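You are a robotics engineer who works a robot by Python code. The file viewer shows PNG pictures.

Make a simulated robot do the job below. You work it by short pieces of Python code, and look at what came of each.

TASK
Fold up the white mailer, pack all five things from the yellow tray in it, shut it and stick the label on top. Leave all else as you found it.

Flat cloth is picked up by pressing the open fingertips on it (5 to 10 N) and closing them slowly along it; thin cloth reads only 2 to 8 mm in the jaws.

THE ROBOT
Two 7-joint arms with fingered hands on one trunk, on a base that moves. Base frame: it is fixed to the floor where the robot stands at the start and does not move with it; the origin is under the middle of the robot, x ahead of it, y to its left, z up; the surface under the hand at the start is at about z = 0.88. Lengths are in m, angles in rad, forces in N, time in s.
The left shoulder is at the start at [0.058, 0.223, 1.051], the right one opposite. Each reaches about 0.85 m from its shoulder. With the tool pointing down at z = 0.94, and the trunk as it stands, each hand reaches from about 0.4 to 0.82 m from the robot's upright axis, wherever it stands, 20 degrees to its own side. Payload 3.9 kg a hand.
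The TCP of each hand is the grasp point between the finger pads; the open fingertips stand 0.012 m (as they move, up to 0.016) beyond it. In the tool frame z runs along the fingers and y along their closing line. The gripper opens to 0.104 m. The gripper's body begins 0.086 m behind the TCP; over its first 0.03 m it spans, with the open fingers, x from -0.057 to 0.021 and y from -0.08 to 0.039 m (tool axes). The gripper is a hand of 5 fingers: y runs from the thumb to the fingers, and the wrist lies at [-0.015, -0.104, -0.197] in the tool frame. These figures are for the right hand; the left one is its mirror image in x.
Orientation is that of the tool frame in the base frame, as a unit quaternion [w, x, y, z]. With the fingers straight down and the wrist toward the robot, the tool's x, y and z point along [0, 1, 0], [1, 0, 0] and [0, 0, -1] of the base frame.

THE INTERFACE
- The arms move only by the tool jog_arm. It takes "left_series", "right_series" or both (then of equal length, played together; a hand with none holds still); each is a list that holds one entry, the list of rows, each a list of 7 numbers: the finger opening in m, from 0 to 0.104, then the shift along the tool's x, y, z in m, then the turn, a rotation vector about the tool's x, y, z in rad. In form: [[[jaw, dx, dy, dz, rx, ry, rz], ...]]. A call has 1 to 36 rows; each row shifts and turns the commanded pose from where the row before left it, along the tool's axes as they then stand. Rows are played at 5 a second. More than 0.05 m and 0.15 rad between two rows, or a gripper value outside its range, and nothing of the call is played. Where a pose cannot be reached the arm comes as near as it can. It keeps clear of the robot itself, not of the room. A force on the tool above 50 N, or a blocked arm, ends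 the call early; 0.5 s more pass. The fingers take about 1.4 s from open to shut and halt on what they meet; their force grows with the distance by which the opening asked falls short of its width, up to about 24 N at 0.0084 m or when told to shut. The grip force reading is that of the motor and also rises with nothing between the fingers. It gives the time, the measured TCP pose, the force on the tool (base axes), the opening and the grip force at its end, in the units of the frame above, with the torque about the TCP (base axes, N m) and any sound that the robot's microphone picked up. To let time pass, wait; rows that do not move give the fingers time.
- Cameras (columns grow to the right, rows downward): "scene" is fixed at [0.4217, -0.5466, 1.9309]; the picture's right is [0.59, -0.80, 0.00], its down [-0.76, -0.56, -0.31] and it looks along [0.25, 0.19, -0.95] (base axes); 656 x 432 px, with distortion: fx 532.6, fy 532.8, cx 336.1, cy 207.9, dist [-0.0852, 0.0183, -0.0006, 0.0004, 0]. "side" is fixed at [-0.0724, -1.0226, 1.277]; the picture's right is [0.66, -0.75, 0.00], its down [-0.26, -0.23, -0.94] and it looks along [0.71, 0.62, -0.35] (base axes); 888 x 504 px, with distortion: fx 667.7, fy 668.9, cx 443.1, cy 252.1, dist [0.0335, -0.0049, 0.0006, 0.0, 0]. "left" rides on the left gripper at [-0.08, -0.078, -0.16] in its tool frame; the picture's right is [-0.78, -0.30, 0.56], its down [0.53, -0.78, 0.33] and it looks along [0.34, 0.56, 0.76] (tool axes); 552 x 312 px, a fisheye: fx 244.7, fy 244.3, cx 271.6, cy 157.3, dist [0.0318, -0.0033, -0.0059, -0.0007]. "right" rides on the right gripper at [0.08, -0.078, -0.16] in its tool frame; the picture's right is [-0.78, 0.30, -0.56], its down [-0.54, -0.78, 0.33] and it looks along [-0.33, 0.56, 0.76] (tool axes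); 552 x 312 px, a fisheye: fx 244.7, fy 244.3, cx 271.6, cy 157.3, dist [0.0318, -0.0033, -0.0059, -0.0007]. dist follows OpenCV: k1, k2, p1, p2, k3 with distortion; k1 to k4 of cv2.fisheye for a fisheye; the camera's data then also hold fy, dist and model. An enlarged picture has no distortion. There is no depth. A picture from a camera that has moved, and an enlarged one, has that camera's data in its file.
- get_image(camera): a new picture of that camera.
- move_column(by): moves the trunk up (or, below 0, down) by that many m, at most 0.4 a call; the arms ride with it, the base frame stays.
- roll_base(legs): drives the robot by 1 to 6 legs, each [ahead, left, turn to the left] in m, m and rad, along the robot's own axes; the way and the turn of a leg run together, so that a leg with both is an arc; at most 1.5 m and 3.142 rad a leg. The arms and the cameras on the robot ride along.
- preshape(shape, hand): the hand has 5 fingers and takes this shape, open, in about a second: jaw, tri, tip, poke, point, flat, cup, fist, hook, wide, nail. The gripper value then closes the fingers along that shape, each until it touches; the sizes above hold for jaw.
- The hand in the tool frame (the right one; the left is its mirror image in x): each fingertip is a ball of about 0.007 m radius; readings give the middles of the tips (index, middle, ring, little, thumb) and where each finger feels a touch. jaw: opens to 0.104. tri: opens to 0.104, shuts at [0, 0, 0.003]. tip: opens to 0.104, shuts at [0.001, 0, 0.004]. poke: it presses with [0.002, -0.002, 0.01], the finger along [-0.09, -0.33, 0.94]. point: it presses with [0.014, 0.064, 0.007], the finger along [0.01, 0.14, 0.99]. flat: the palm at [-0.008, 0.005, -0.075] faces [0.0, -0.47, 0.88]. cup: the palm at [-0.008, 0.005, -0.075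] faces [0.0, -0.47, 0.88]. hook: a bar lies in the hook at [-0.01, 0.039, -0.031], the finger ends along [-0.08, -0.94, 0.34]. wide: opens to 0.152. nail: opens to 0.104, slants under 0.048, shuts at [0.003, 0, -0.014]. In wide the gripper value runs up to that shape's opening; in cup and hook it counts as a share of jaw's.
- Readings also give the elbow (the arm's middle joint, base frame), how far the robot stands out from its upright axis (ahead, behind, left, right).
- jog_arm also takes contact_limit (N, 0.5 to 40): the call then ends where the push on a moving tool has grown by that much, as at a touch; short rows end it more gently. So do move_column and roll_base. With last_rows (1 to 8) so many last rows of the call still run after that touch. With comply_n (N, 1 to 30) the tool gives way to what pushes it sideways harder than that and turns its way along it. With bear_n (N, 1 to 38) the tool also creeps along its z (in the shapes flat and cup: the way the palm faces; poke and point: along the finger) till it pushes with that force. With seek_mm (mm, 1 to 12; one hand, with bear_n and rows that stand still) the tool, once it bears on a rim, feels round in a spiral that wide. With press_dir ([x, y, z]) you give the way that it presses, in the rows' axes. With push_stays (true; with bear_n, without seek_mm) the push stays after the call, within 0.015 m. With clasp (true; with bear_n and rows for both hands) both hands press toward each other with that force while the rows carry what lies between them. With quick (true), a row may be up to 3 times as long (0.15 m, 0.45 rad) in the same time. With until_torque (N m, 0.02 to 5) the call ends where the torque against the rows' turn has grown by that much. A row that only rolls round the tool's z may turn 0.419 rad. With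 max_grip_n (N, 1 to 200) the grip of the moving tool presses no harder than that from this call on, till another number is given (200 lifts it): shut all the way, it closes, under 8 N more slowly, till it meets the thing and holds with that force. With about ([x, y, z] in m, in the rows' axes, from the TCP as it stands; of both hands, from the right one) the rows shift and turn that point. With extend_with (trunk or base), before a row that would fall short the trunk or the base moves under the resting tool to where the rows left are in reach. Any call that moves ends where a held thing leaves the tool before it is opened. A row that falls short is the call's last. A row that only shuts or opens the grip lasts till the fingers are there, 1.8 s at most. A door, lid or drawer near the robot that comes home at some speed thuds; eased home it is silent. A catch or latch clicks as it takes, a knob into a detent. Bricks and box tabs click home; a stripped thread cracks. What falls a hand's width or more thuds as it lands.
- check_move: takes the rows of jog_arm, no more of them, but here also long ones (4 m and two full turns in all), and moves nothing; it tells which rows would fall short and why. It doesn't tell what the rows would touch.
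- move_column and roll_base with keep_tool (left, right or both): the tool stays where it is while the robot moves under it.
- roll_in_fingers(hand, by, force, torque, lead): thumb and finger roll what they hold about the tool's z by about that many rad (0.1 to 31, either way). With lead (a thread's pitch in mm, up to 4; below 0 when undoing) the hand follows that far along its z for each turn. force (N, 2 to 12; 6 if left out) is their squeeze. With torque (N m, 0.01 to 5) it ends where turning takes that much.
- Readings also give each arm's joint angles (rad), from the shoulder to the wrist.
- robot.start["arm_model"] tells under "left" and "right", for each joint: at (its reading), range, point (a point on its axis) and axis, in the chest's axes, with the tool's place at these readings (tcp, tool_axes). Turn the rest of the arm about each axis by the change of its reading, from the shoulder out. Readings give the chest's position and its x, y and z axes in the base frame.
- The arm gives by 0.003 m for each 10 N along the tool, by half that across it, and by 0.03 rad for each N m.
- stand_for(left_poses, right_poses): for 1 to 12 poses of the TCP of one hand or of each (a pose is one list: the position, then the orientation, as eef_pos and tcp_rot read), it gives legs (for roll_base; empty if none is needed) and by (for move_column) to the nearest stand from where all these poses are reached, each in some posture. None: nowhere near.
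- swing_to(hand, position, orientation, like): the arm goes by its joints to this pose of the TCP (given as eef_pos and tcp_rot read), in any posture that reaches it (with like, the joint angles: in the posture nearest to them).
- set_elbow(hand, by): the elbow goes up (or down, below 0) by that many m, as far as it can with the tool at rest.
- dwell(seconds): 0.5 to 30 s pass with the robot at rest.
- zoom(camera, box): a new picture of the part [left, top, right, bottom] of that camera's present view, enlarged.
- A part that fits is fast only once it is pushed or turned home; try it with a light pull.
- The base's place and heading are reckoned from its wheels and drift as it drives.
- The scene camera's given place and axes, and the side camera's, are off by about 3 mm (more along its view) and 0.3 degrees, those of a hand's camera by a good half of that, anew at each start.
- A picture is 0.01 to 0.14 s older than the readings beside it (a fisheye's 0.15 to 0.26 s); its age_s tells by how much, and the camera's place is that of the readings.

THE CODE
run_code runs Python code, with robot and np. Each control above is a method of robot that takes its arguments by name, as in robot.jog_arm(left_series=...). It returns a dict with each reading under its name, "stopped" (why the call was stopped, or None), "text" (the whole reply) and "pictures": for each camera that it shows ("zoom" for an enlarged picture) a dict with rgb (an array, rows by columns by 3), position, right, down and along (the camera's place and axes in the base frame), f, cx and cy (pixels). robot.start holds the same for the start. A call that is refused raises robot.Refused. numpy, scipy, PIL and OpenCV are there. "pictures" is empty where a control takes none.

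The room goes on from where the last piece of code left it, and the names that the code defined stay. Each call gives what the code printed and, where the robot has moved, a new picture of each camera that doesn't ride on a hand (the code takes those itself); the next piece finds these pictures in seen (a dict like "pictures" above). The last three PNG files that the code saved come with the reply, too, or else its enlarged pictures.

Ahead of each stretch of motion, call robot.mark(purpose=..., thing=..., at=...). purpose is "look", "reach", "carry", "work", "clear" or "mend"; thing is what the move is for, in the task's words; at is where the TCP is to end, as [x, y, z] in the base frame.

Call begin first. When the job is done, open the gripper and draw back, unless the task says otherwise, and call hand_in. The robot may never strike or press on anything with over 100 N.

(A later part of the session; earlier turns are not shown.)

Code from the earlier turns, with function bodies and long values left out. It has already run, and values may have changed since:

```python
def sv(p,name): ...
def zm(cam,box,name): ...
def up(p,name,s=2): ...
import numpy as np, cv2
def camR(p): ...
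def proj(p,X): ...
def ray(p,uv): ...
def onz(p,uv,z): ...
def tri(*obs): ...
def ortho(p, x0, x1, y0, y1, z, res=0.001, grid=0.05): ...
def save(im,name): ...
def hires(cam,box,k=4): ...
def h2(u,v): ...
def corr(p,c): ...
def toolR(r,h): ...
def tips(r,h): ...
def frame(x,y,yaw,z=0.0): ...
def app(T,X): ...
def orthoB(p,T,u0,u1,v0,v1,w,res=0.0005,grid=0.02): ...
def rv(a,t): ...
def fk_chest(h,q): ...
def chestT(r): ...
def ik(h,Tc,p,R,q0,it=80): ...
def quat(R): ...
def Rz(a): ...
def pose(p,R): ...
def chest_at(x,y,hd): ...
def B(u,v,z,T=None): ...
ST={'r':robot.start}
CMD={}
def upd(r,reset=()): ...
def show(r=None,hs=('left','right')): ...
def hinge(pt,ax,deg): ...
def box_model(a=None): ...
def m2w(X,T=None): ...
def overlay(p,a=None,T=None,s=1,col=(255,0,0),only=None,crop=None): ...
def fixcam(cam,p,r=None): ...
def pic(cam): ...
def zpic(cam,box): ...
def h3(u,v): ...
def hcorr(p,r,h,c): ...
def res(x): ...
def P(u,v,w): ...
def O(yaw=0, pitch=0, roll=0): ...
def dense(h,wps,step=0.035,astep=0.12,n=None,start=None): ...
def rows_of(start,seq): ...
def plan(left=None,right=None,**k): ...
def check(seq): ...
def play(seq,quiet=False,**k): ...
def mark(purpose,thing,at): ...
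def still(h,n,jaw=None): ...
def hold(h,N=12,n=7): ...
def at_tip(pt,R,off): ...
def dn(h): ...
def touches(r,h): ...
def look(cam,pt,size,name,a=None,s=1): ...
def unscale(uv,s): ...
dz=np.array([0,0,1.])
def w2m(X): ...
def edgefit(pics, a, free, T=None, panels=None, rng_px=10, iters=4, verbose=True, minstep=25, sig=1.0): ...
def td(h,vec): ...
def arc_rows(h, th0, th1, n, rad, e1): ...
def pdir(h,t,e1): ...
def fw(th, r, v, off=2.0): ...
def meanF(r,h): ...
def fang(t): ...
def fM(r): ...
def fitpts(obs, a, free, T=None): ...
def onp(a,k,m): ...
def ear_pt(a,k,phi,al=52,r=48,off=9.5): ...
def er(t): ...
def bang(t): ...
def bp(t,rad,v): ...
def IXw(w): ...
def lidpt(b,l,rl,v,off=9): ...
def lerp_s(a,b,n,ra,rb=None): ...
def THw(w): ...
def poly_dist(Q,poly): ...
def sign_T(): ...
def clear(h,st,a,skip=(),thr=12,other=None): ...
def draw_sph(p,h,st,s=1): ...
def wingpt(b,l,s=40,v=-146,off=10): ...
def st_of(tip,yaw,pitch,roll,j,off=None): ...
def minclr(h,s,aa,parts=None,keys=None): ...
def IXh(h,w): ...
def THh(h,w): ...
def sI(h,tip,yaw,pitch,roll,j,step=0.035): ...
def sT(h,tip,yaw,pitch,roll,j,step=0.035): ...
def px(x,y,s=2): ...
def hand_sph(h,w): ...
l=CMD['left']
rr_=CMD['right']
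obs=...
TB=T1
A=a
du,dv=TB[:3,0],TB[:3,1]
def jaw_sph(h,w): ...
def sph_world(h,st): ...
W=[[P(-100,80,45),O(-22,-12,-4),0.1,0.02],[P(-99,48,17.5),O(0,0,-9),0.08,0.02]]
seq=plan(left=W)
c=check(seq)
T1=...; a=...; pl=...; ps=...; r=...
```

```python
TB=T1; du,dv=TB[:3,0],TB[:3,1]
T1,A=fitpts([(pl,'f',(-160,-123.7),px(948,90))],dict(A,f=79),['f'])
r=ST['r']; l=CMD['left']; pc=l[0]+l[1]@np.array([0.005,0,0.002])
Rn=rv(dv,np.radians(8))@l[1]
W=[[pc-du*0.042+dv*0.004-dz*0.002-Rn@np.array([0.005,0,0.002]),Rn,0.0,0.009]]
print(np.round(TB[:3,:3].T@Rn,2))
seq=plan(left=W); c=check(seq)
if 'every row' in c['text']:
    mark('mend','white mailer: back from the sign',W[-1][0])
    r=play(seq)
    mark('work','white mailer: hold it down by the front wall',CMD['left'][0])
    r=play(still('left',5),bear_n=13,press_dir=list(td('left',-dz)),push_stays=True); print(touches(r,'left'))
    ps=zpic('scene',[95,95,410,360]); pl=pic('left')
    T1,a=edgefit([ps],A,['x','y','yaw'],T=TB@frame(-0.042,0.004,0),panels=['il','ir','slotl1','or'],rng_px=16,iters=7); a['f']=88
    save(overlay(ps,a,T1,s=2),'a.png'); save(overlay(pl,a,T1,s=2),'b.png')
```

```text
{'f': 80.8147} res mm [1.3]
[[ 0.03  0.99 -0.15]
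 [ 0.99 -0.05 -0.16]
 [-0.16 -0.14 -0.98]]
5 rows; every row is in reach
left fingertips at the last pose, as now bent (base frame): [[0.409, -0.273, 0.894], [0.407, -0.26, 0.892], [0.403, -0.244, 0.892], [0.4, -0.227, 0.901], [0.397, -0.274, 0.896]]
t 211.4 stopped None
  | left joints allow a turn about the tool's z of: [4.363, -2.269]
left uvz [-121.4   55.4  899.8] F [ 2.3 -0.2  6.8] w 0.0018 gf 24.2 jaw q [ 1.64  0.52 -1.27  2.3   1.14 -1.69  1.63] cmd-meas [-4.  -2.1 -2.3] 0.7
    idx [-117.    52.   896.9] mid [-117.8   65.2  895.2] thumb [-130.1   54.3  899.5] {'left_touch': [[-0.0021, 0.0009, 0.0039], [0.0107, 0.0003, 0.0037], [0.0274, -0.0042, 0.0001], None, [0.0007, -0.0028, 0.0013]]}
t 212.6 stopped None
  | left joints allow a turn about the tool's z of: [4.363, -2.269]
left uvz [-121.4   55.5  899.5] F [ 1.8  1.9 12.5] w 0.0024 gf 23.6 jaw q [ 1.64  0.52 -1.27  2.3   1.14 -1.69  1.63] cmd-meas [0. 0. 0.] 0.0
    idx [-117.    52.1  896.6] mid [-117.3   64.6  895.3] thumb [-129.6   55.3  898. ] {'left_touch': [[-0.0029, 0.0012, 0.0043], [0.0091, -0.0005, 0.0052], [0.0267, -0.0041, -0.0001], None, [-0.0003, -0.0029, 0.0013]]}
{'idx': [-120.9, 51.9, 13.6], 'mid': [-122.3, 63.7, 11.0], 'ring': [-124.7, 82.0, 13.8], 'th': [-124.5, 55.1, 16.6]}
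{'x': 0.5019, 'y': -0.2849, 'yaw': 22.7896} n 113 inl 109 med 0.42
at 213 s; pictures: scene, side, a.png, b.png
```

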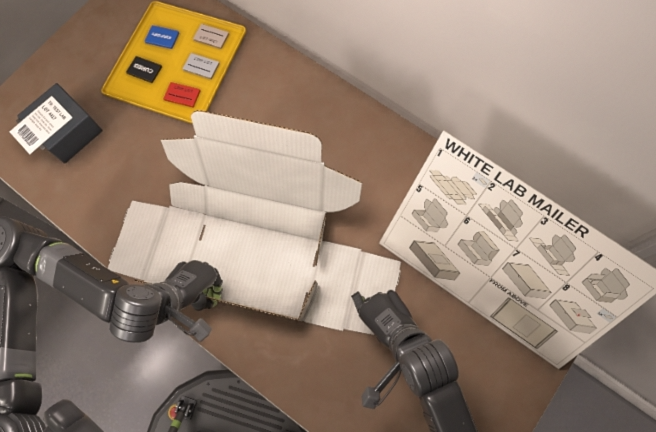

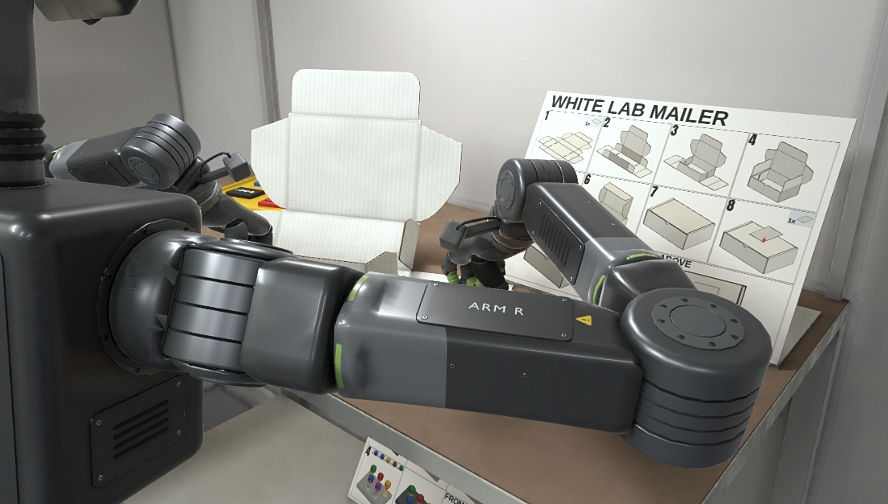

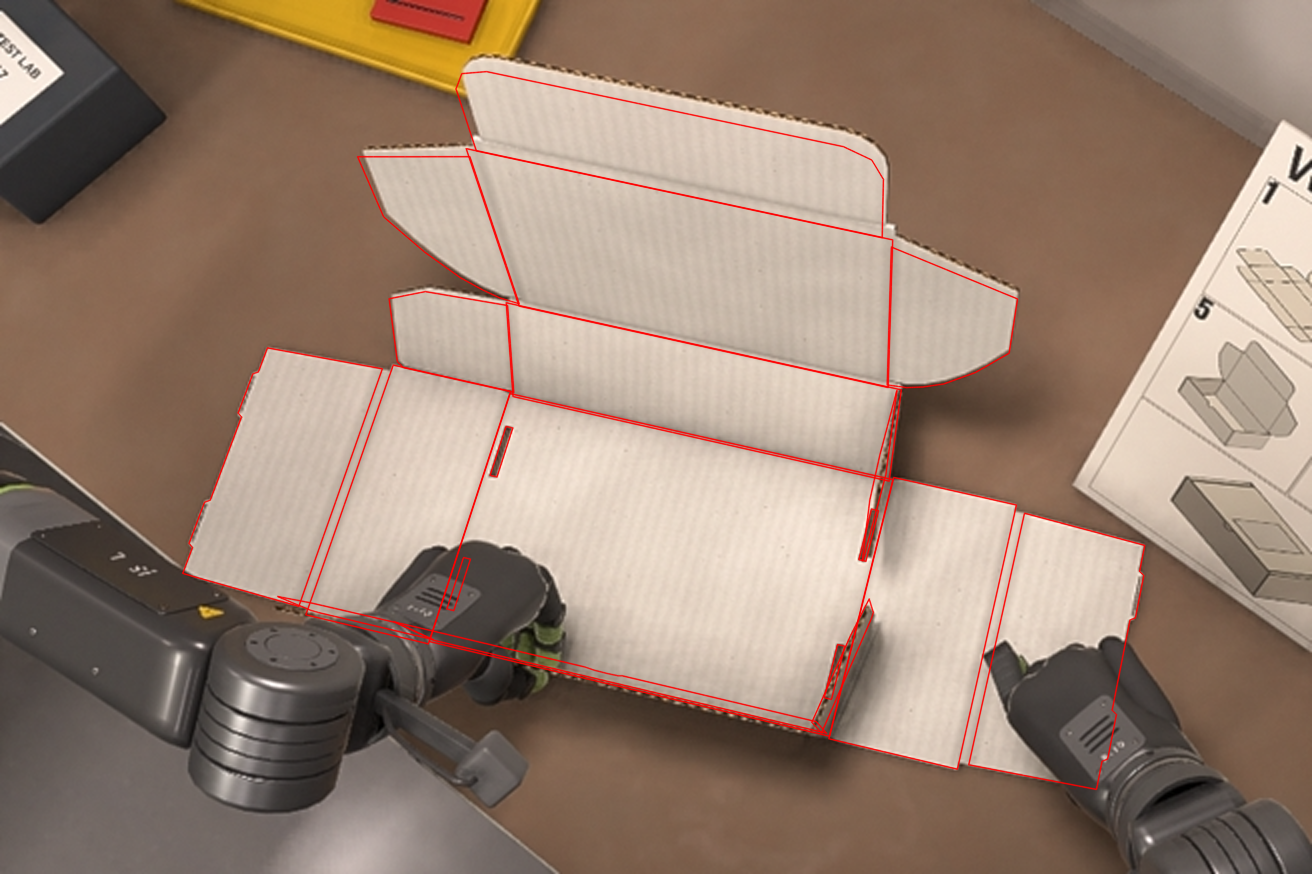

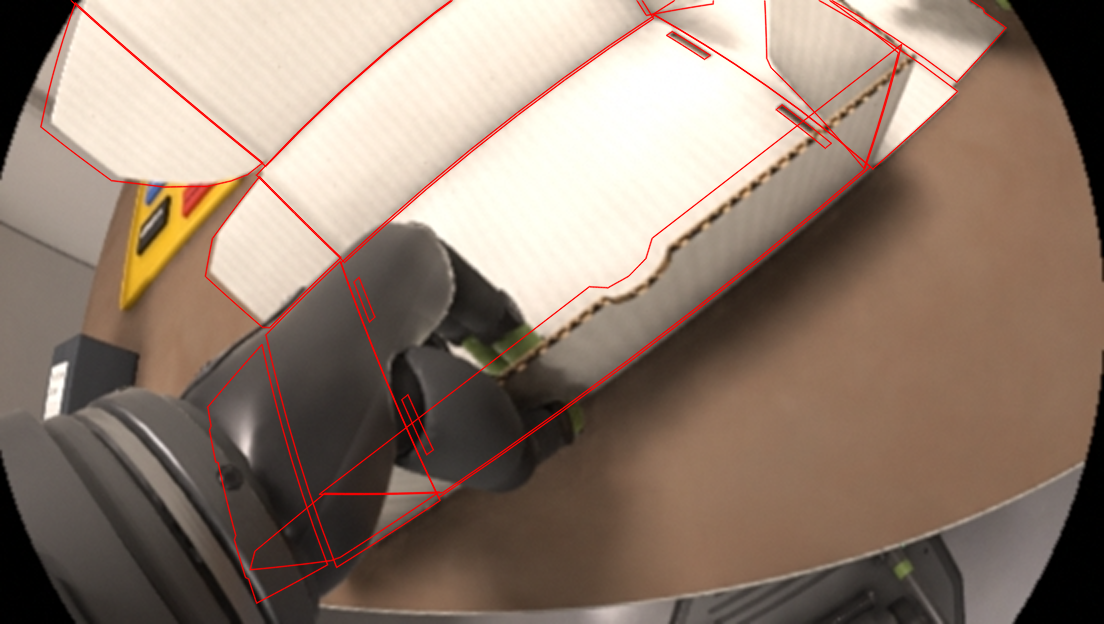

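```python
TB=T1; du,dv=TB[:3,0],TB[:3,1]; A=a
T1,A=fitpts([(pl,'f',(-160,-123.7),px(912,58))],A,['f'])
T1,A=edgefit([ps],A,['b','lid'],panels=['wl','wr','tuck','ebl'],rng_px=10)
show()
W=[sT('right',P(-67,-296,21),58,3,-8,0.046,0.015),sT('right',P(-68,-300,10),58,3,-8,0.046,0.008)]
seq=plan(right=W); c=check(seq)
for s in seq['right']: print(np.round(w2m(s[0]+s[1]@THw(s[2]))),clear('right',s,A,thr=8,skip=('ir',)))
if 'every row' in c['text']:
    mark('reach','white mailer: right side wall',W[-1][0])
    r=play(seq)
    r=play(still('right',5),bear_n=2.5,press_dir=list(td('right',-dz))); print(touches(r,'right'))
    look('right',P(-68,-288,0),50,'a.png',A)
```

```text
{'f': 83.8399} res mm [1.9]
{'b': 58.3731, 'lid': 19.097} n 140 inl 138 med 0.28
t 212.6 stopped None
  | left joints allow a turn about the tool's z of: [4.363, -2.269]
left uvz [-80.7  50.6 899.5] F [ 2.   1.7 12.5] w 0.0024 gf 23.6 jaw q [ 1.64  0.52 -1.27  2.3   1.14 -1.69  1.63] cmd-meas [0. 0. 0.] 0.0
    idx [-76.7  46.7 896.6] mid [-75.5  59.1 895.3] thumb [-88.8  51.4 898. ] {'left_touch': [[-0.0029, 0.0012, 0.0043], [0.0091, -0.0005, 0.0052], [0.0267, -0.0041, -0.0001], None, [-0.0003, -0.0029, 0.0013]]}
right uvz [ -48.  -264.2  892.5] F [ 0.2 -0.4  0. ] w 0.0448 gf 0.0 nail q [ 1.24  1.43 -0.91  2.12  1.71 -1.04 -0.38] cmd-meas [-2.3 -0.5  1.2] 0.2
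    idx [ -32.5 -238.5  908.2] mid [ -50.  -270.6  940.7] thumb [ -70.4 -288.1  905.3] {}
3 rows; every row is in reach
right fingertips at the last pose, as now bent (base frame): [[0.566, -0.527, 0.894], [0.566, -0.563, 0.926], [0.58, -0.569, 0.937], [0.59, -0.572, 0.945], [0.557, -0.587, 0.891]]
[ -67. -296.   21.] []
[ -68. -299.   16.] []
[ -68. -300.   10.] []
t 213.6 stopped None
  | right joints allow a turn about the tool's z of: [2.793, -2.967]
right uvz [ -47.8 -274.   879.2] F [-0.1  0.   0.7] w 0.0448 gf 0.0 nail q [ 1.2   1.44 -0.92  2.05  1.8  -1.03 -0.57] cmd-meas [-1.2 -0.9 -0. ] 0.3
    idx [ -34.7 -247.   894.9] mid [ -49.2 -280.6  927.4] thumb [ -67.9 -299.9  892. ] {}
t 215.1 stopped None
  | right joints allow a turn about the tool's z of: [2.793, -2.967]
right uvz [ -46.6 -274.9  876.1] F [-0.6  0.7  2.8] w 0.0448 gf 0.0 nail q [ 1.19  1.44 -0.92  2.05  1.79 -1.02 -0.58] cmd-meas [0. 0. 0.] 0.0
    idx [ -33.5 -248.   892. ] mid [ -48.1 -281.8  924.3] thumb [ -66.7 -300.9  888.7] {'right_touch': [[0.0044, 0.0261, -0.0066], None, None, None, [0.0021, -0.0312, -0.0073]]}
{'idx': [-37.4, -250.4, 1.5], 'th': [-66.0, -300.0, -0.7]}
at 215 s; pictures: scene, side, a.png
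```

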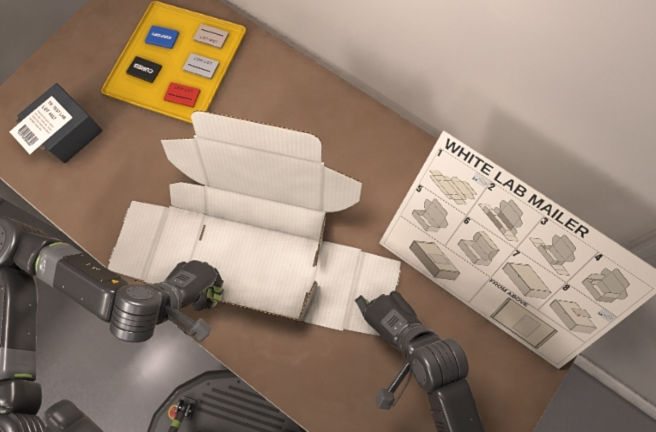

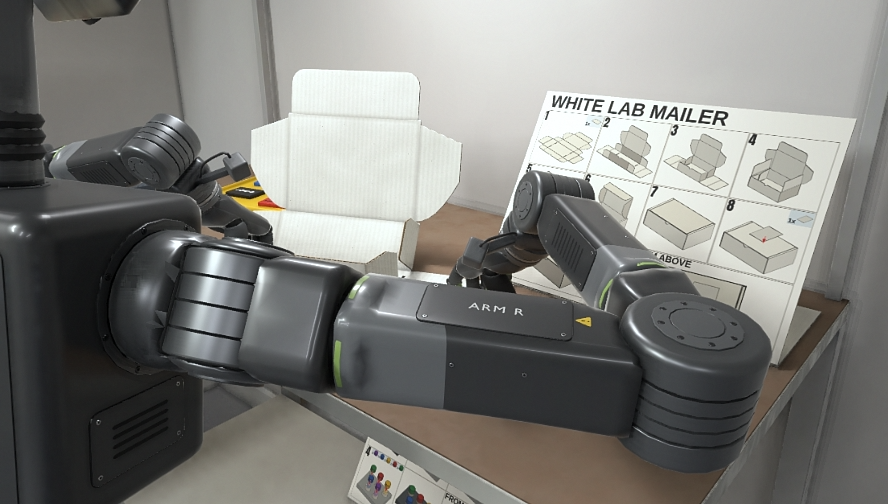

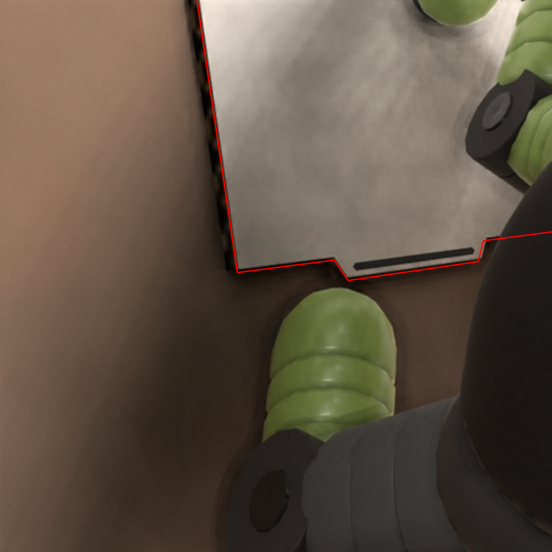

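```python
CMD['right'][2]=0.046; p0,R0,_=CMD['right']
mark('work','white mailer: right side wall up',p0+dv*0.01+dz*0.01)
r=play({'right':[[p0+(dv*0.007-du*0.0015)*k/2,R0,0.046] for k in (1,2)]},bear_n=3,press_dir=list(td('right',-dz))); print(touches(r,'right'))
CMD['right'][2]=0.046
r=play(still('right',8),bear_n=11.5,press_dir=list(td('right',0.93*dv-0.37*dz))); print(touches(r,'right'))
look('right',P(-68,-288,0),50,'a.png',A)
CMD['right'][2]=0.046; p0,R0,_=CMD['right']
r=play({'right':[[p0+dz*0.0025*k,R0,0.046] for k in range(1,6)]},bear_n=8.5,press_dir=list(td('right',dv))); print(touches(r,'right')); show(r,('left',))
look('right',P(-68,-288,0),50,'b.png',A)
```

```text
t 216.1 stopped None
  | right joints allow a turn about the tool's z of: [2.793, -2.967]
right uvz [ -47.2 -268.5  876.3] F [ 0.7 -4.1  4.6] w 0.046 gf 0.1 nail q [ 1.19  1.43 -0.92  2.07  1.78 -1.02 -0.55] cmd-meas [0. 0. 0.] 0.0
    idx [ -34.5 -242.7  891.5] mid [ -48.9 -275.3  924.5] thumb [ -67.4 -294.4  888.9] {'right_touch': [[0.0051, 0.0258, -0.0062], None, None, None, [0.0072, -0.0277, -0.0076]]}
{'idx': [-38.5, -243.9, 1.2], 'th': [-69.1, -287.8, -0.7]}
t 218.3 stopped None
  | right joints allow a turn about the tool's z of: [2.793, -2.967]
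right uvz [ -48.5 -266.2  874.8] F [ 0.  -8.5  6.4] w 0.0463 gf 0.1 nail q [ 1.19  1.43 -0.92  2.08  1.78 -1.01 -0.55] cmd-meas [0. 0. 0.] 0.0
    idx [ -35.2 -238.8  890.3] mid [ -50.3 -273.   923. ] thumb [ -66.3 -292.4  886.6] {'right_touch': [[0.0043, 0.0286, -0.0052], None, None, None, [0.0062, -0.0275, -0.0076]]}
{'idx': [-37.7, -239.6, -1.0], 'th': [-69.3, -286.0, -2.2]}
t 219.9 stopped None
  | right joints allow a turn about the tool's z of: [2.793, -2.967]
right uvz [ -48.9 -266.8  884.2] F [-0.9 -6.8  0.7] w 0.0453 gf 0.1 nail q [ 1.21  1.42 -0.91  2.07  1.78 -1.05 -0.54] cmd-meas [0. 0. 0.] 0.0
    idx [ -35.6 -240.4  899.8] mid [ -50.4 -273.4  932.4] thumb [ -69.4 -290.6  896.7] {'right_touch': [None, None, None, None, [0.0072, -0.0268, -0.0081]]}
{'th': [-70.3, -285.5, 7.8]}
t 219.9 stopped None
  | right joints allow a turn about the tool's z of: [2.793, -2.967]
left uvz [-82.6  52.1 897.4] F [ 1.9  6.7 11. ] w 0.0023 gf 24.1 jaw q [ 1.64  0.53 -1.27  2.3   1.13 -1.69  1.62] cmd-meas [ 1.9 -1.6  2.1] 0.3
    idx [-79.3  44.3 894.4] mid [-78.3  62.3 893.9] thumb [-90.8  52.9 895.9] {'left_touch': [[-0.0069, 0.0011, 0.0033], [0.0097, -0.0005, 0.0044], [0.027, -0.0037, -0.0003], None, [0.0016, -0.0035, 0.001]]}
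at 220 s; pictures: scene, side, a.png, b.png
```

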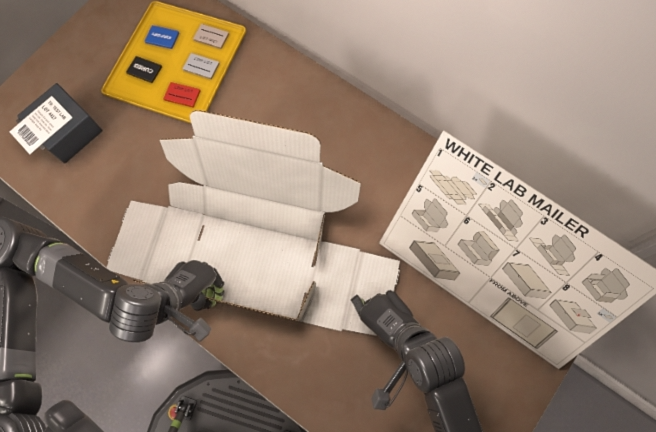

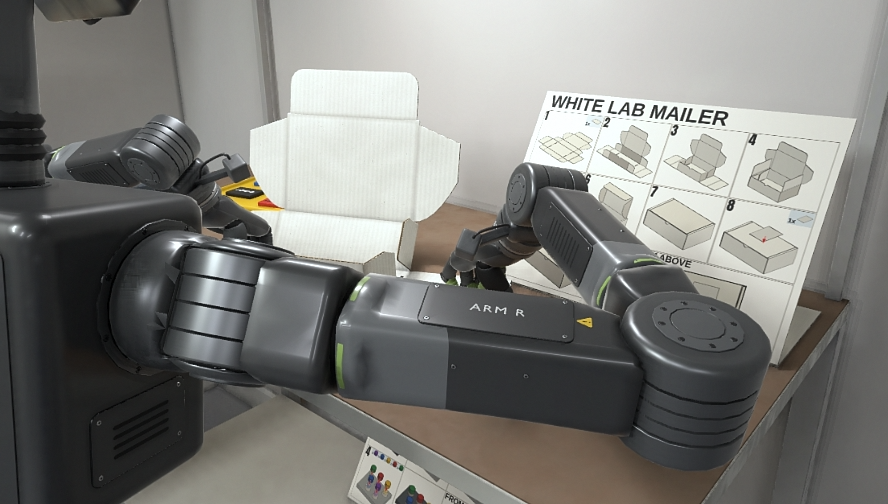

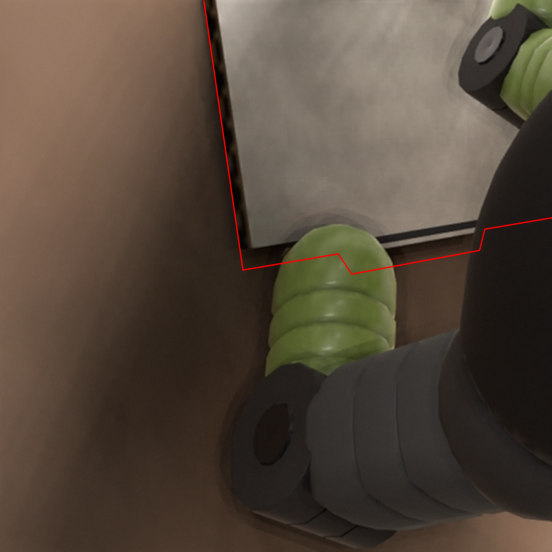

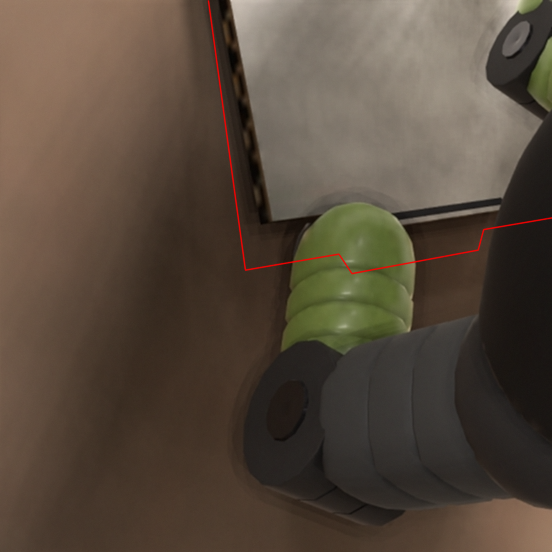

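```python
ps=zpic('scene',[95,95,410,360])
T1,a=edgefit([ps],A,['x','y','yaw'],panels=['il','slotl1','slotr1','ol'],rng_px=8); TB=T1; du,dv=TB[:3,0],TB[:3,1]
def side_state(h='right'):
    r=ST['r']; t=w2m(tips(r,h)[4]); s=-1 if h=='right' else 1
    return t,np.hypot(s*t[1]-126,t[2]),np.degrees(np.arctan2(t[2],s*t[1]-126))
t,rad,th=side_state(); print(t,rad,th)
CMD['right'][2]=0.046
mark('work','white mailer: right side wall up',P(-48,-120,150))
r=play(arc_rows('right',th,20,7,rad/1000,-dv),bear_n=7,press_dir=list(td('right',dv))); print(touches(r,'right'))
t,rad,th=side_state(); print(t,rad,th)
look('right',tips(r,'right')[4],50,'a.png')
```

```text
{'x': 0.5, 'y': -0.2831, 'yaw': 22.6737} n 79 inl 71 med 0.39
[ -67.7369016  -293.05351526   14.70182153] 167.6991965336805 5.029452106816855
t 221.7 stopped None
  | right joints allow a turn about the tool's z of: [3.142, -2.967]
right uvz [ -46.7 -257.6  928.4] F [ 1.3 -0.1 -0.1] w 0.046 gf 0.1 nail q [ 1.3   1.38 -0.84  2.07  1.8  -1.17 -0.45] cmd-meas [0. 0. 0.] 0.0
    idx [ -33.4 -231.2  944.1] mid [ -48.3 -264.4  976.6] thumb [ -65.7 -282.8  940.8] {}
{}
[ -65.66659131 -282.81506428   58.8312431 ] 167.48755043483416 20.564243195553498
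at 222 s; pictures: scene, side, a.png
```

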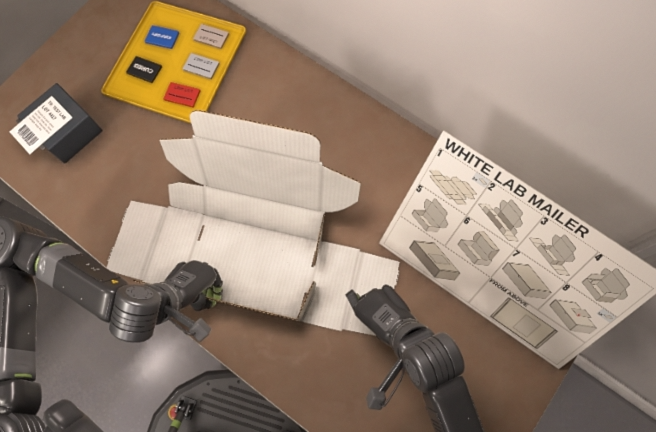

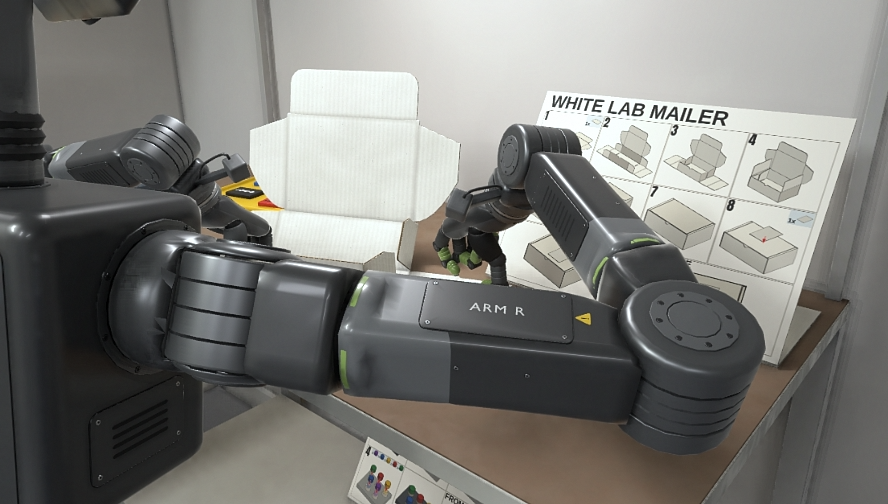

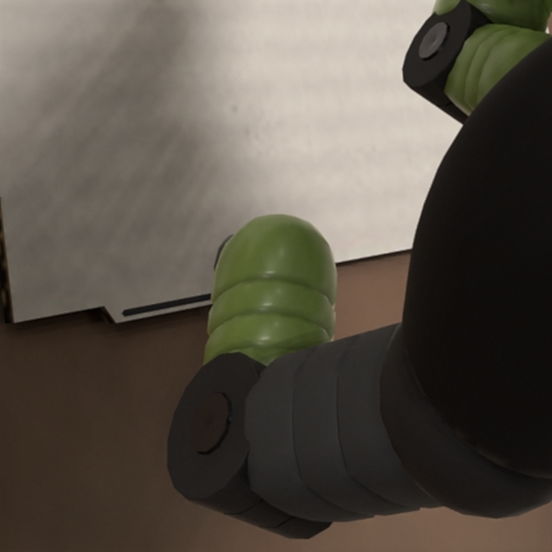

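```python
ps=zpic('scene',[95,95,410,360]); pr=pic('right')
T1,a=edgefit([ps],A,['x','y','yaw'],panels=['il','slotl1','slotr1','ol'],rng_px=8); TB=T1; du,dv=TB[:3,0],TB[:3,1]
pz=look('right',P(-50,-270,0),110,'a.png',A)
T1,a=edgefit([pz,ps],dict(A,**{'or':0}),['or'],panels=['ir'],rng_px=12)
show(); print(touches(ST['r'],'left'))
```

```text
{'x': 0.5001, 'y': -0.283, 'yaw': 22.7374} n 78 inl 71 med 0.4
{'or': 2.3995} n 42 inl 37 med 0.87
t 221.7 stopped None
  | right joints allow a turn about the tool's z of: [3.142, -2.967]
left uvz [-81.8  49.3 897.4] F [ 1.1  1.9 13.7] w 0.002 gf 24.2 jaw q [ 1.64  0.52 -1.27  2.3   1.13 -1.69  1.63] cmd-meas [ 2.  -1.2  2.1] 0.1
    idx [-77.4  44.4 894.3] mid [-77.4  59.4 893.8] thumb [-89.7  51.5 896.8] {'left_touch': [[-0.0054, 0.0011, 0.004], [0.0095, -0.0013, 0.0047], [0.0268, -0.0036, -0.0002], None, [0.0011, -0.0043, 0.0017]]}
right uvz [ -47.1 -257.6  928.4] F [ 1.3 -0.1 -0.1] w 0.046 gf 0.1 nail q [ 1.3   1.38 -0.84  2.07  1.8  -1.17 -0.45] cmd-meas [0. 0. 0.] 0.0
    idx [ -33.8 -231.3  944.1] mid [ -48.7 -264.4  976.6] thumb [ -66.1 -282.8  940.8] {}
{'idx': [-82.1, 43.3, 12.2], 'mid': [-82.3, 58.1, 9.4], 'ring': [-81.3, 76.0, 11.7], 'th': [-86.1, 50.8, 14.1]}
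at 222 s; pictures: a.png
```

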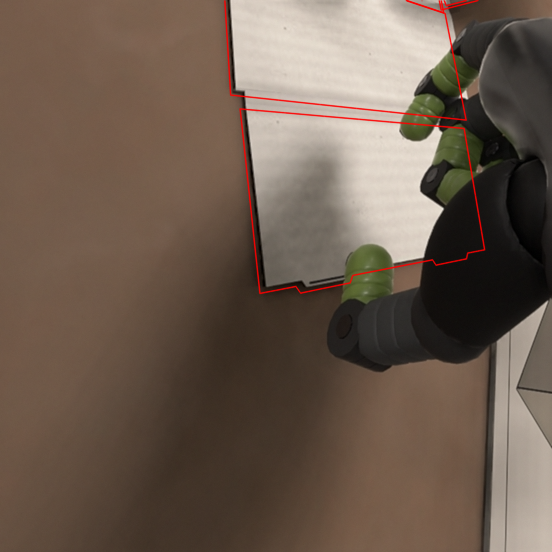

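```python
p1=look('right',P(-76,-288,3),22,'a.png',A); p2=look('left',P(-76,-270,3),30,'b.png',A); p3=look('scene',P(76,-280,3),16,'c.png',A)
```

```text
at 222 s; pictures: a.png, b.png, c.png
```

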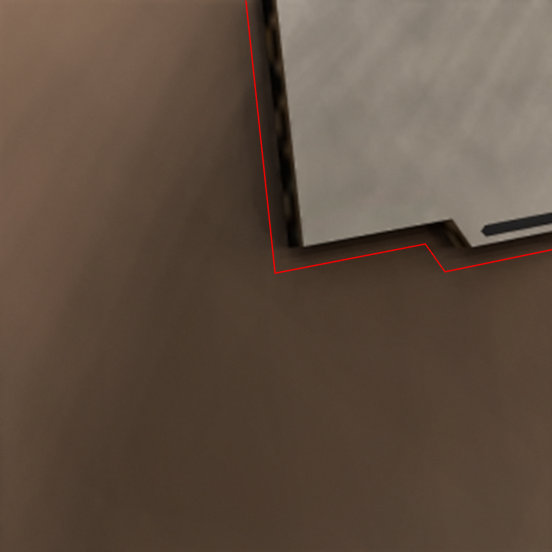

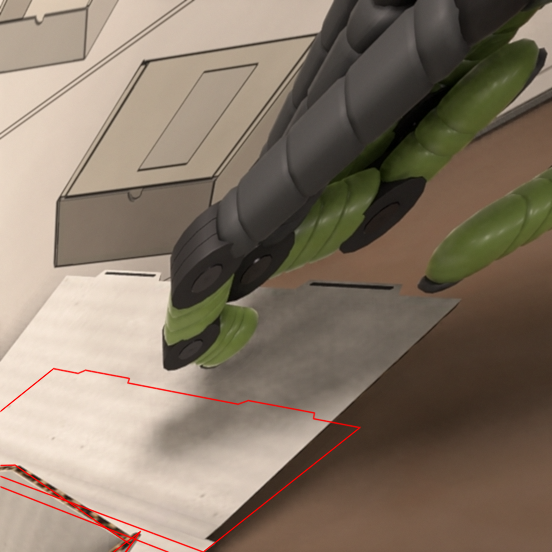

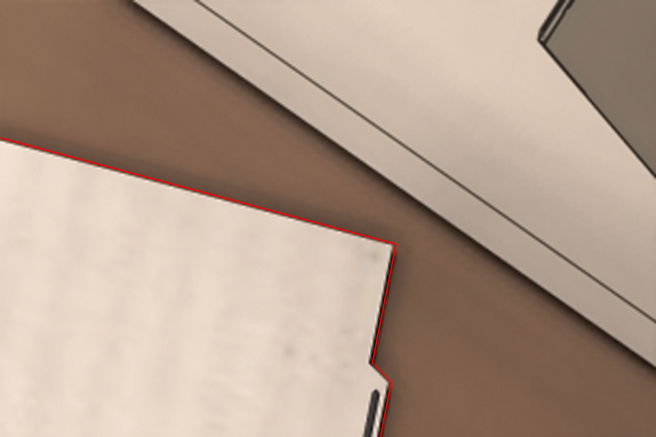

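```python
r=robot.dwell(seconds=0.6); upd(r); show(r,('right',))
p1=look('right',P(-76,-288,3),22,'a.png',A); p2=look('left',P(-76,-270,3),30,'b.png',A); print(p1.get('age_s'),p2.get('age_s'))
```

```text
t 222.3 stopped None
right uvz [ -47.1 -257.9  928.4] F [-0.1  0.1  0.6] w 0.0466 gf 0.2 nail q [ 1.3   1.38 -0.84  2.07  1.8  -1.17 -0.45] cmd-meas [0.  0.3 0. ] 0.0
    idx [ -33.8 -231.6  944.1] mid [ -48.7 -264.7  976.6] thumb [ -66.1 -283.1  940.8] {}
0.209 0.223
at 222 s; pictures: scene, side, a.png, b.png
```

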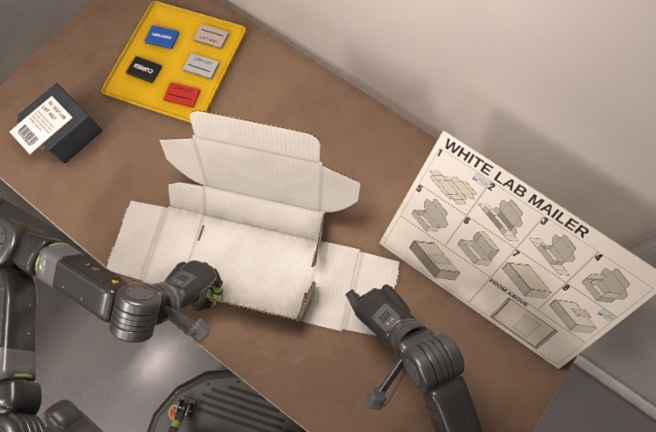

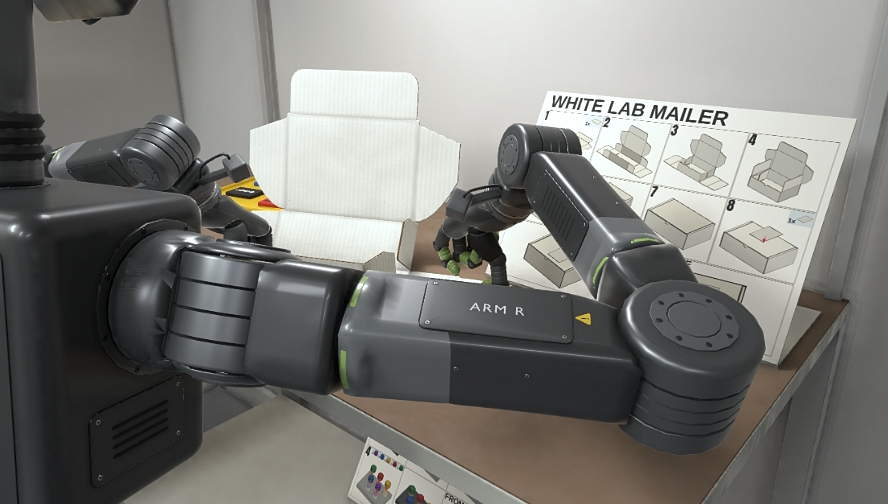

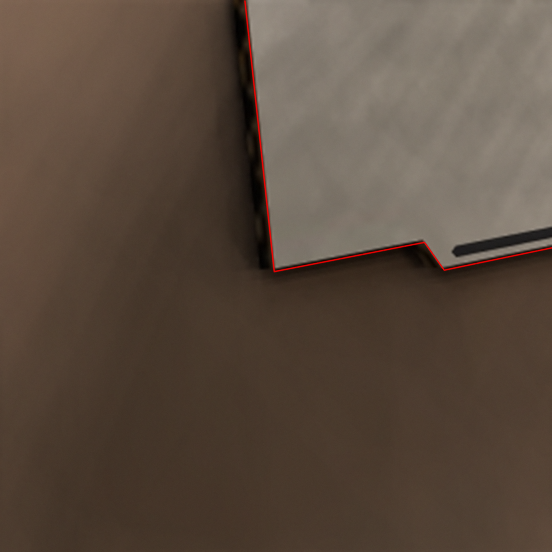

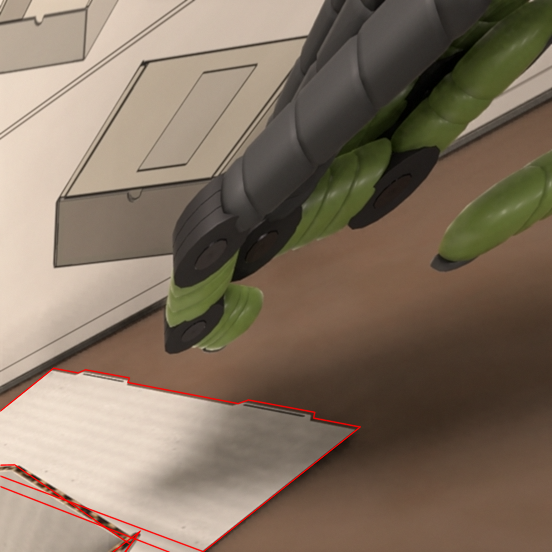

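```python
obs=[(p2,'ir',(-75.8,-288),np.array([458,299.])),(p2,'ir',(75.8,-288),np.array([66,276.])),(p2,'ir',(-79,-211),np.array([207,541.]))]
T1,a=fitpts(obs,dict(A,**{'or':3,'rr':0,'ir':20}),['or','ir'])
print(np.round(w2m(onp(a,'ir',(-68,-288,0))),1))
T1,a=fitpts(obs,dict(A,**{'or':3,'rr':20,'ir':0}),['or','rr'])
print(np.round(w2m(onp(a,'ir',(-68,-288,0))),1))
```

```text
{'or': 3.7734, 'ir': 25.0586} res mm [1.4 3.1 1.8]
[ -68.  -277.5   42.5]
{'or': 2.2288, 'rr': 26.3558} res mm [1.  3.8 1.4]
[ -68.  -277.    42.8]
at 222 s; pictures: none, as the robot has not moved
```

```python
upd(ST['r'],['right']); CMD['right'][2]=0.046
W=[sT('right',P(-68,-299,30),58,6,-12,0.046,0.02),sT('right',P(-68.5,-299,10),58,6,-12,0.046,0.012)]
seq=plan(right=W); c=check(seq)
if 'every row' in c['text']:
    mark('mend','white mailer: right side wall',W[-1][0])
    r=play(seq,quiet=True)
    r=play(still('right',4),bear_n=3,press_dir=list(td('right',-dz))); print(touches(r,'right'))
    CMD['right'][2]=0.046; p0,R0,_=CMD['right']; t=w2m(tips(r,'right')[4]); d=dv*(-293.8-t[1])/1000+du*(-68-t[0])/1000
    r=play({'right':[[p0+d*k/2,R0,0.046] for k in (1,2)]},bear_n=4,press_dir=list(td('right',-dz))); print(touches(r,'right'))
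    CMD['right'][2]=0.046
    r=play(still('right',8),bear_n=12,press_dir=list(td('right',0.92*dv-0.39*dz))); print(touches(r,'right'))
    look('left',P(-68,-288,5),18,'a.png'); look('right',P(-68,-288,0),40,'b.png',A)
```

```text
4 rows; every row is in reach
right fingertips at the last pose, as now bent (base frame): [[0.562, -0.527, 0.897], [0.559, -0.564, 0.928], [0.572, -0.571, 0.94], [0.582, -0.574, 0.948], [0.552, -0.587, 0.892]]
t 224.6 stopped None
  | right joints allow a turn about the tool's z of: [1.92, -2.967]
right uvz [ -49.1 -275.5  877.6] F [0.  0.1 3.1] w 0.0466 gf 0.0 nail q [ 1.13  1.51 -0.91  2.12  1.77 -0.9  -0.59] cmd-meas [0. 0. 0.] 0.0
    idx [ -36.9 -249.3  894.4] mid [ -54.7 -282.3  925.5] thumb [ -69.3 -300.5  888.4] {'right_touch': [None, None, None, None, [0.0041, -0.0315, -0.007]]}
{'th': [-70.7, -299.6, -1.6]}
t 225.6 stopped None
  | right joints allow a turn about the tool's z of: [2.793, -2.967]
right uvz [ -48.1 -272.   876.1] F [-1.6 -5.4  4.4] w 0.047 gf 0.0 nail q [ 1.14  1.49 -0.9   2.13  1.74 -0.91 -0.56] cmd-meas [0. 0. 0.] 0.0
    idx [ -35.8 -245.7  892.7] mid [ -53.7 -278.5  924. ] thumb [ -68.8 -299.   886.3] {'right_touch': [None, None, None, None, [0.003, -0.028, -0.008]]}
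{'th': [-67.2, -293.7, -1.4]}
t 227.6 stopped None
  | right joints allow a turn about the tool's z of: [2.793, -3.142]
right uvz [ -48.8 -270.1  876.3] F [ 0.6 -9.9  5.7] w 0.0458 gf 0.1 nail q [ 1.14  1.48 -0.9   2.13  1.74 -0.91 -0.56] cmd-meas [0. 0. 0.] 0.0
    idx [ -36.6 -243.8  892.9] mid [ -54.5 -276.5  924.2] thumb [ -68.2 -295.6  888.2] {'right_touch': [None, None, None, None, [0.005, -0.0274, -0.0081]]}
{'th': [-69.2, -290.3, -1.5]}
at 228 s; pictures: scene, side, a.png, b.png
```

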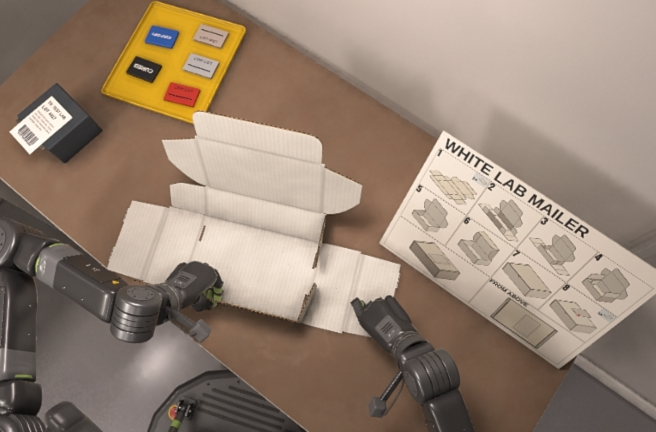

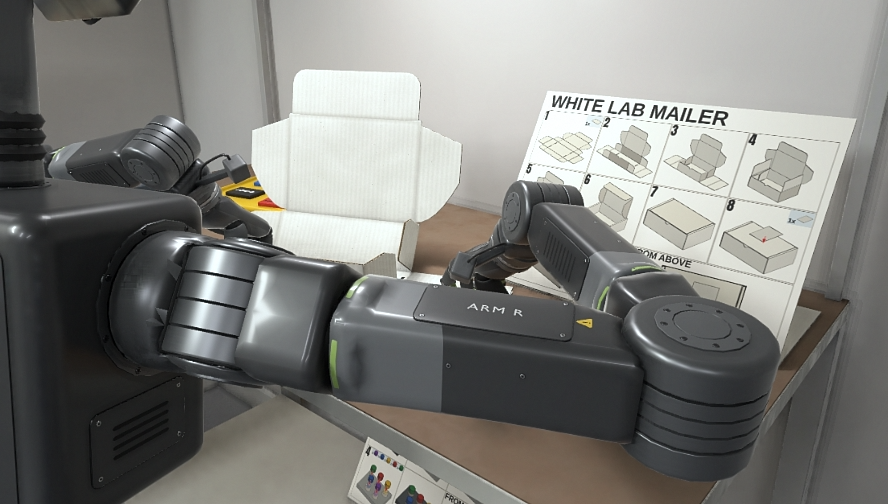

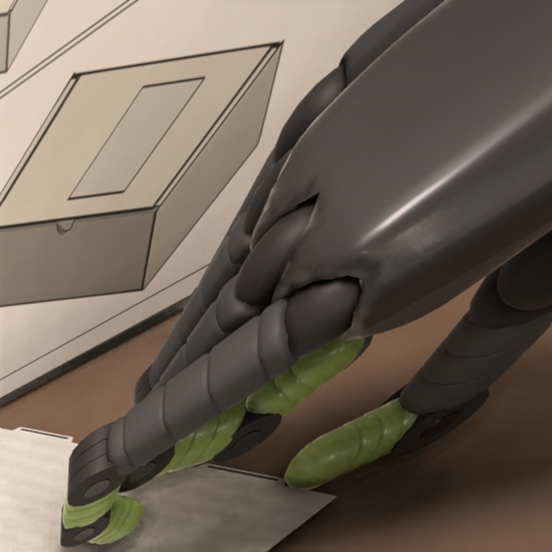

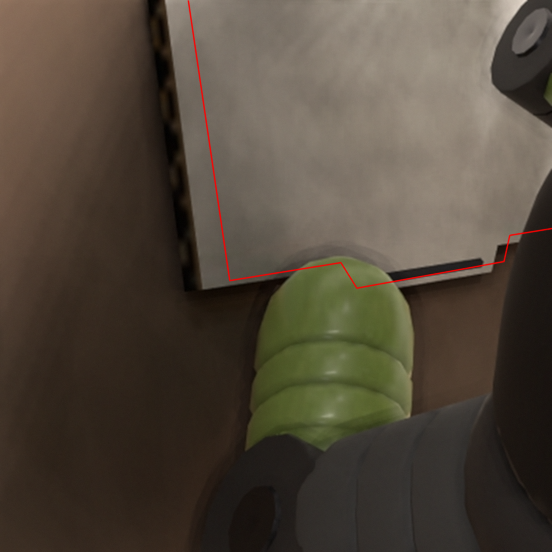

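```python
CMD['right'][2]=0.046; p0,R0,_=CMD['right']
cc=lambda t: 0.080*(-np.cos(np.radians(t))*dv+np.sin(np.radians(t))*dz)
angs=[1.5,3,5,7,9.5,12,15,18,21.5,25,28.5,32,35.5,39,42]
mark('work','white mailer: fold the right inner wall',p0+cc(42)-cc(0))
r=play({'right':[[p0+cc(t)-cc(0),R0,0.046] for t in angs]},bear_n=9,press_dir=list(td('right',np.cos(0.3)*dv-np.sin(0.3)*dz))); print(touches(r,'right'))
look('left',tips(r,'right')[4],26,'a.png'); look('right',tips(r,'right')[4],60,'b.png')
```

```text
t 231.1 stopped None
  | right joints allow a turn about the tool's z of: [2.793, -2.967]
right uvz [ -48.3 -251.8  929. ] F [ 1.1 -4.7  2.5] w 0.0451 gf 0.0 nail q [ 1.25  1.42 -0.81  2.14  1.75 -1.07 -0.44] cmd-meas [0. 0. 0.] 0.0
    idx [ -36.4 -225.5  945.8] mid [ -54.3 -258.5  976.8] thumb [ -68.5 -276.2  940.8] {'right_touch': [None, None, None, None, [0.0067, -0.0251, -0.0068]]}
{'th': [-68.6, -269.2, 49.6]}
Traceback (most recent call last):
  File "code94", line 7, in <module>
    look('left',tips(r,'right')[4],26,'a.png'); look('right',tips(r,'right')[4],60,'b.png')
    ~~~~^^^^^^^^^^^^^^^^^^^^^^^^^^^^^^^^^^^^^^
  File "code20", line 19, in look
    p=zpic(cam,b); save(overlay(p,a,s=s) if a is not None else cv2.resize(p['rgb'],None,fx=s,fy=s,interpolation=cv2.INTER_CUBIC),name); return p
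  File "code13", line 51, in zpic
    def zpic(cam,box): return fixcam(cam,robot.zoom(camera=cam,box=[int(v) for v in box])['pictures']['zoom'])
                                         ~~~~~~~~~~^^^^^^^^^^^^^^^^^^^^^^^^^^^^^^^^^^^^^^
Refused: -8 is not a number from 0 to 312
at 231 s; pictures: scene, side
```

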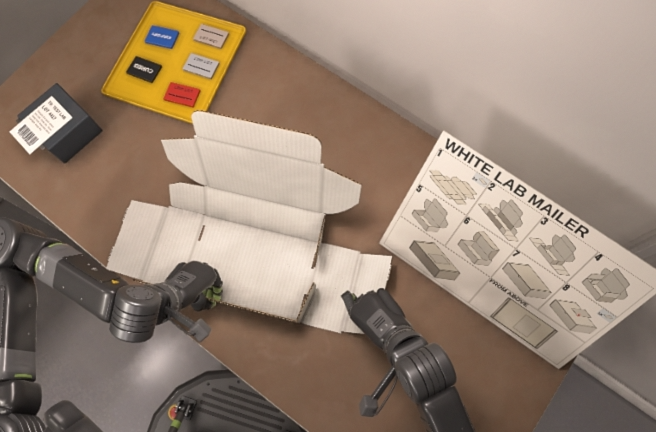

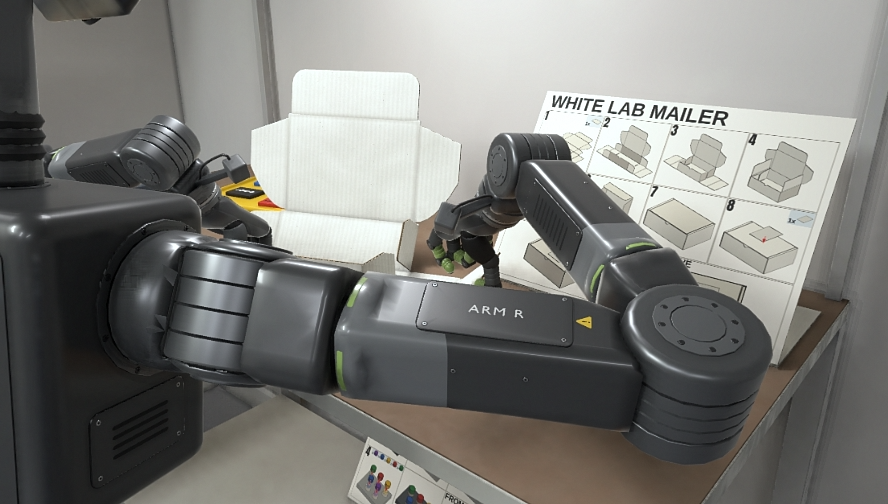

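```python
CMD['right'][2]=0.046; p0,R0,_=CMD['right']
cc=lambda t: 0.0785*(-np.cos(np.radians(t))*dv+np.sin(np.radians(t))*dz)
angs=np.linspace(39,82,11)[1:]
r=play({'right':[[p0+cc(t)-cc(39),R0,0.046] for t in angs]},bear_n=5.5,press_dir=list(td('right',np.cos(0.85)*dv-np.sin(0.85)*dz))); print(touches(r,'right'))
look('right',tips(r,'right')[4],80,'b.png')
```

```text
t 233.5 stopped None
  | right joints allow a turn about the tool's z of: [2.618, -3.142]
right uvz [ -49.5 -200.6  958.4] F [-0.8 -1.8  1.2] w 0.0461 gf 0.2 nail q [ 1.36  1.26 -0.79  2.2   1.66 -1.2  -0.21] cmd-meas [0. 0. 0.] 0.0
    idx [ -37.4 -174.4  975.3] mid [ -55.3 -207.5 1006.2] thumb [ -70.2 -225.9  969.6] {'right_touch': [None, None, None, None, [0.0004, -0.0265, -0.0061]]}
{'th': [-65.2, -222.6, 79.5]}
at 234 s; pictures: scene, side, b.png
```

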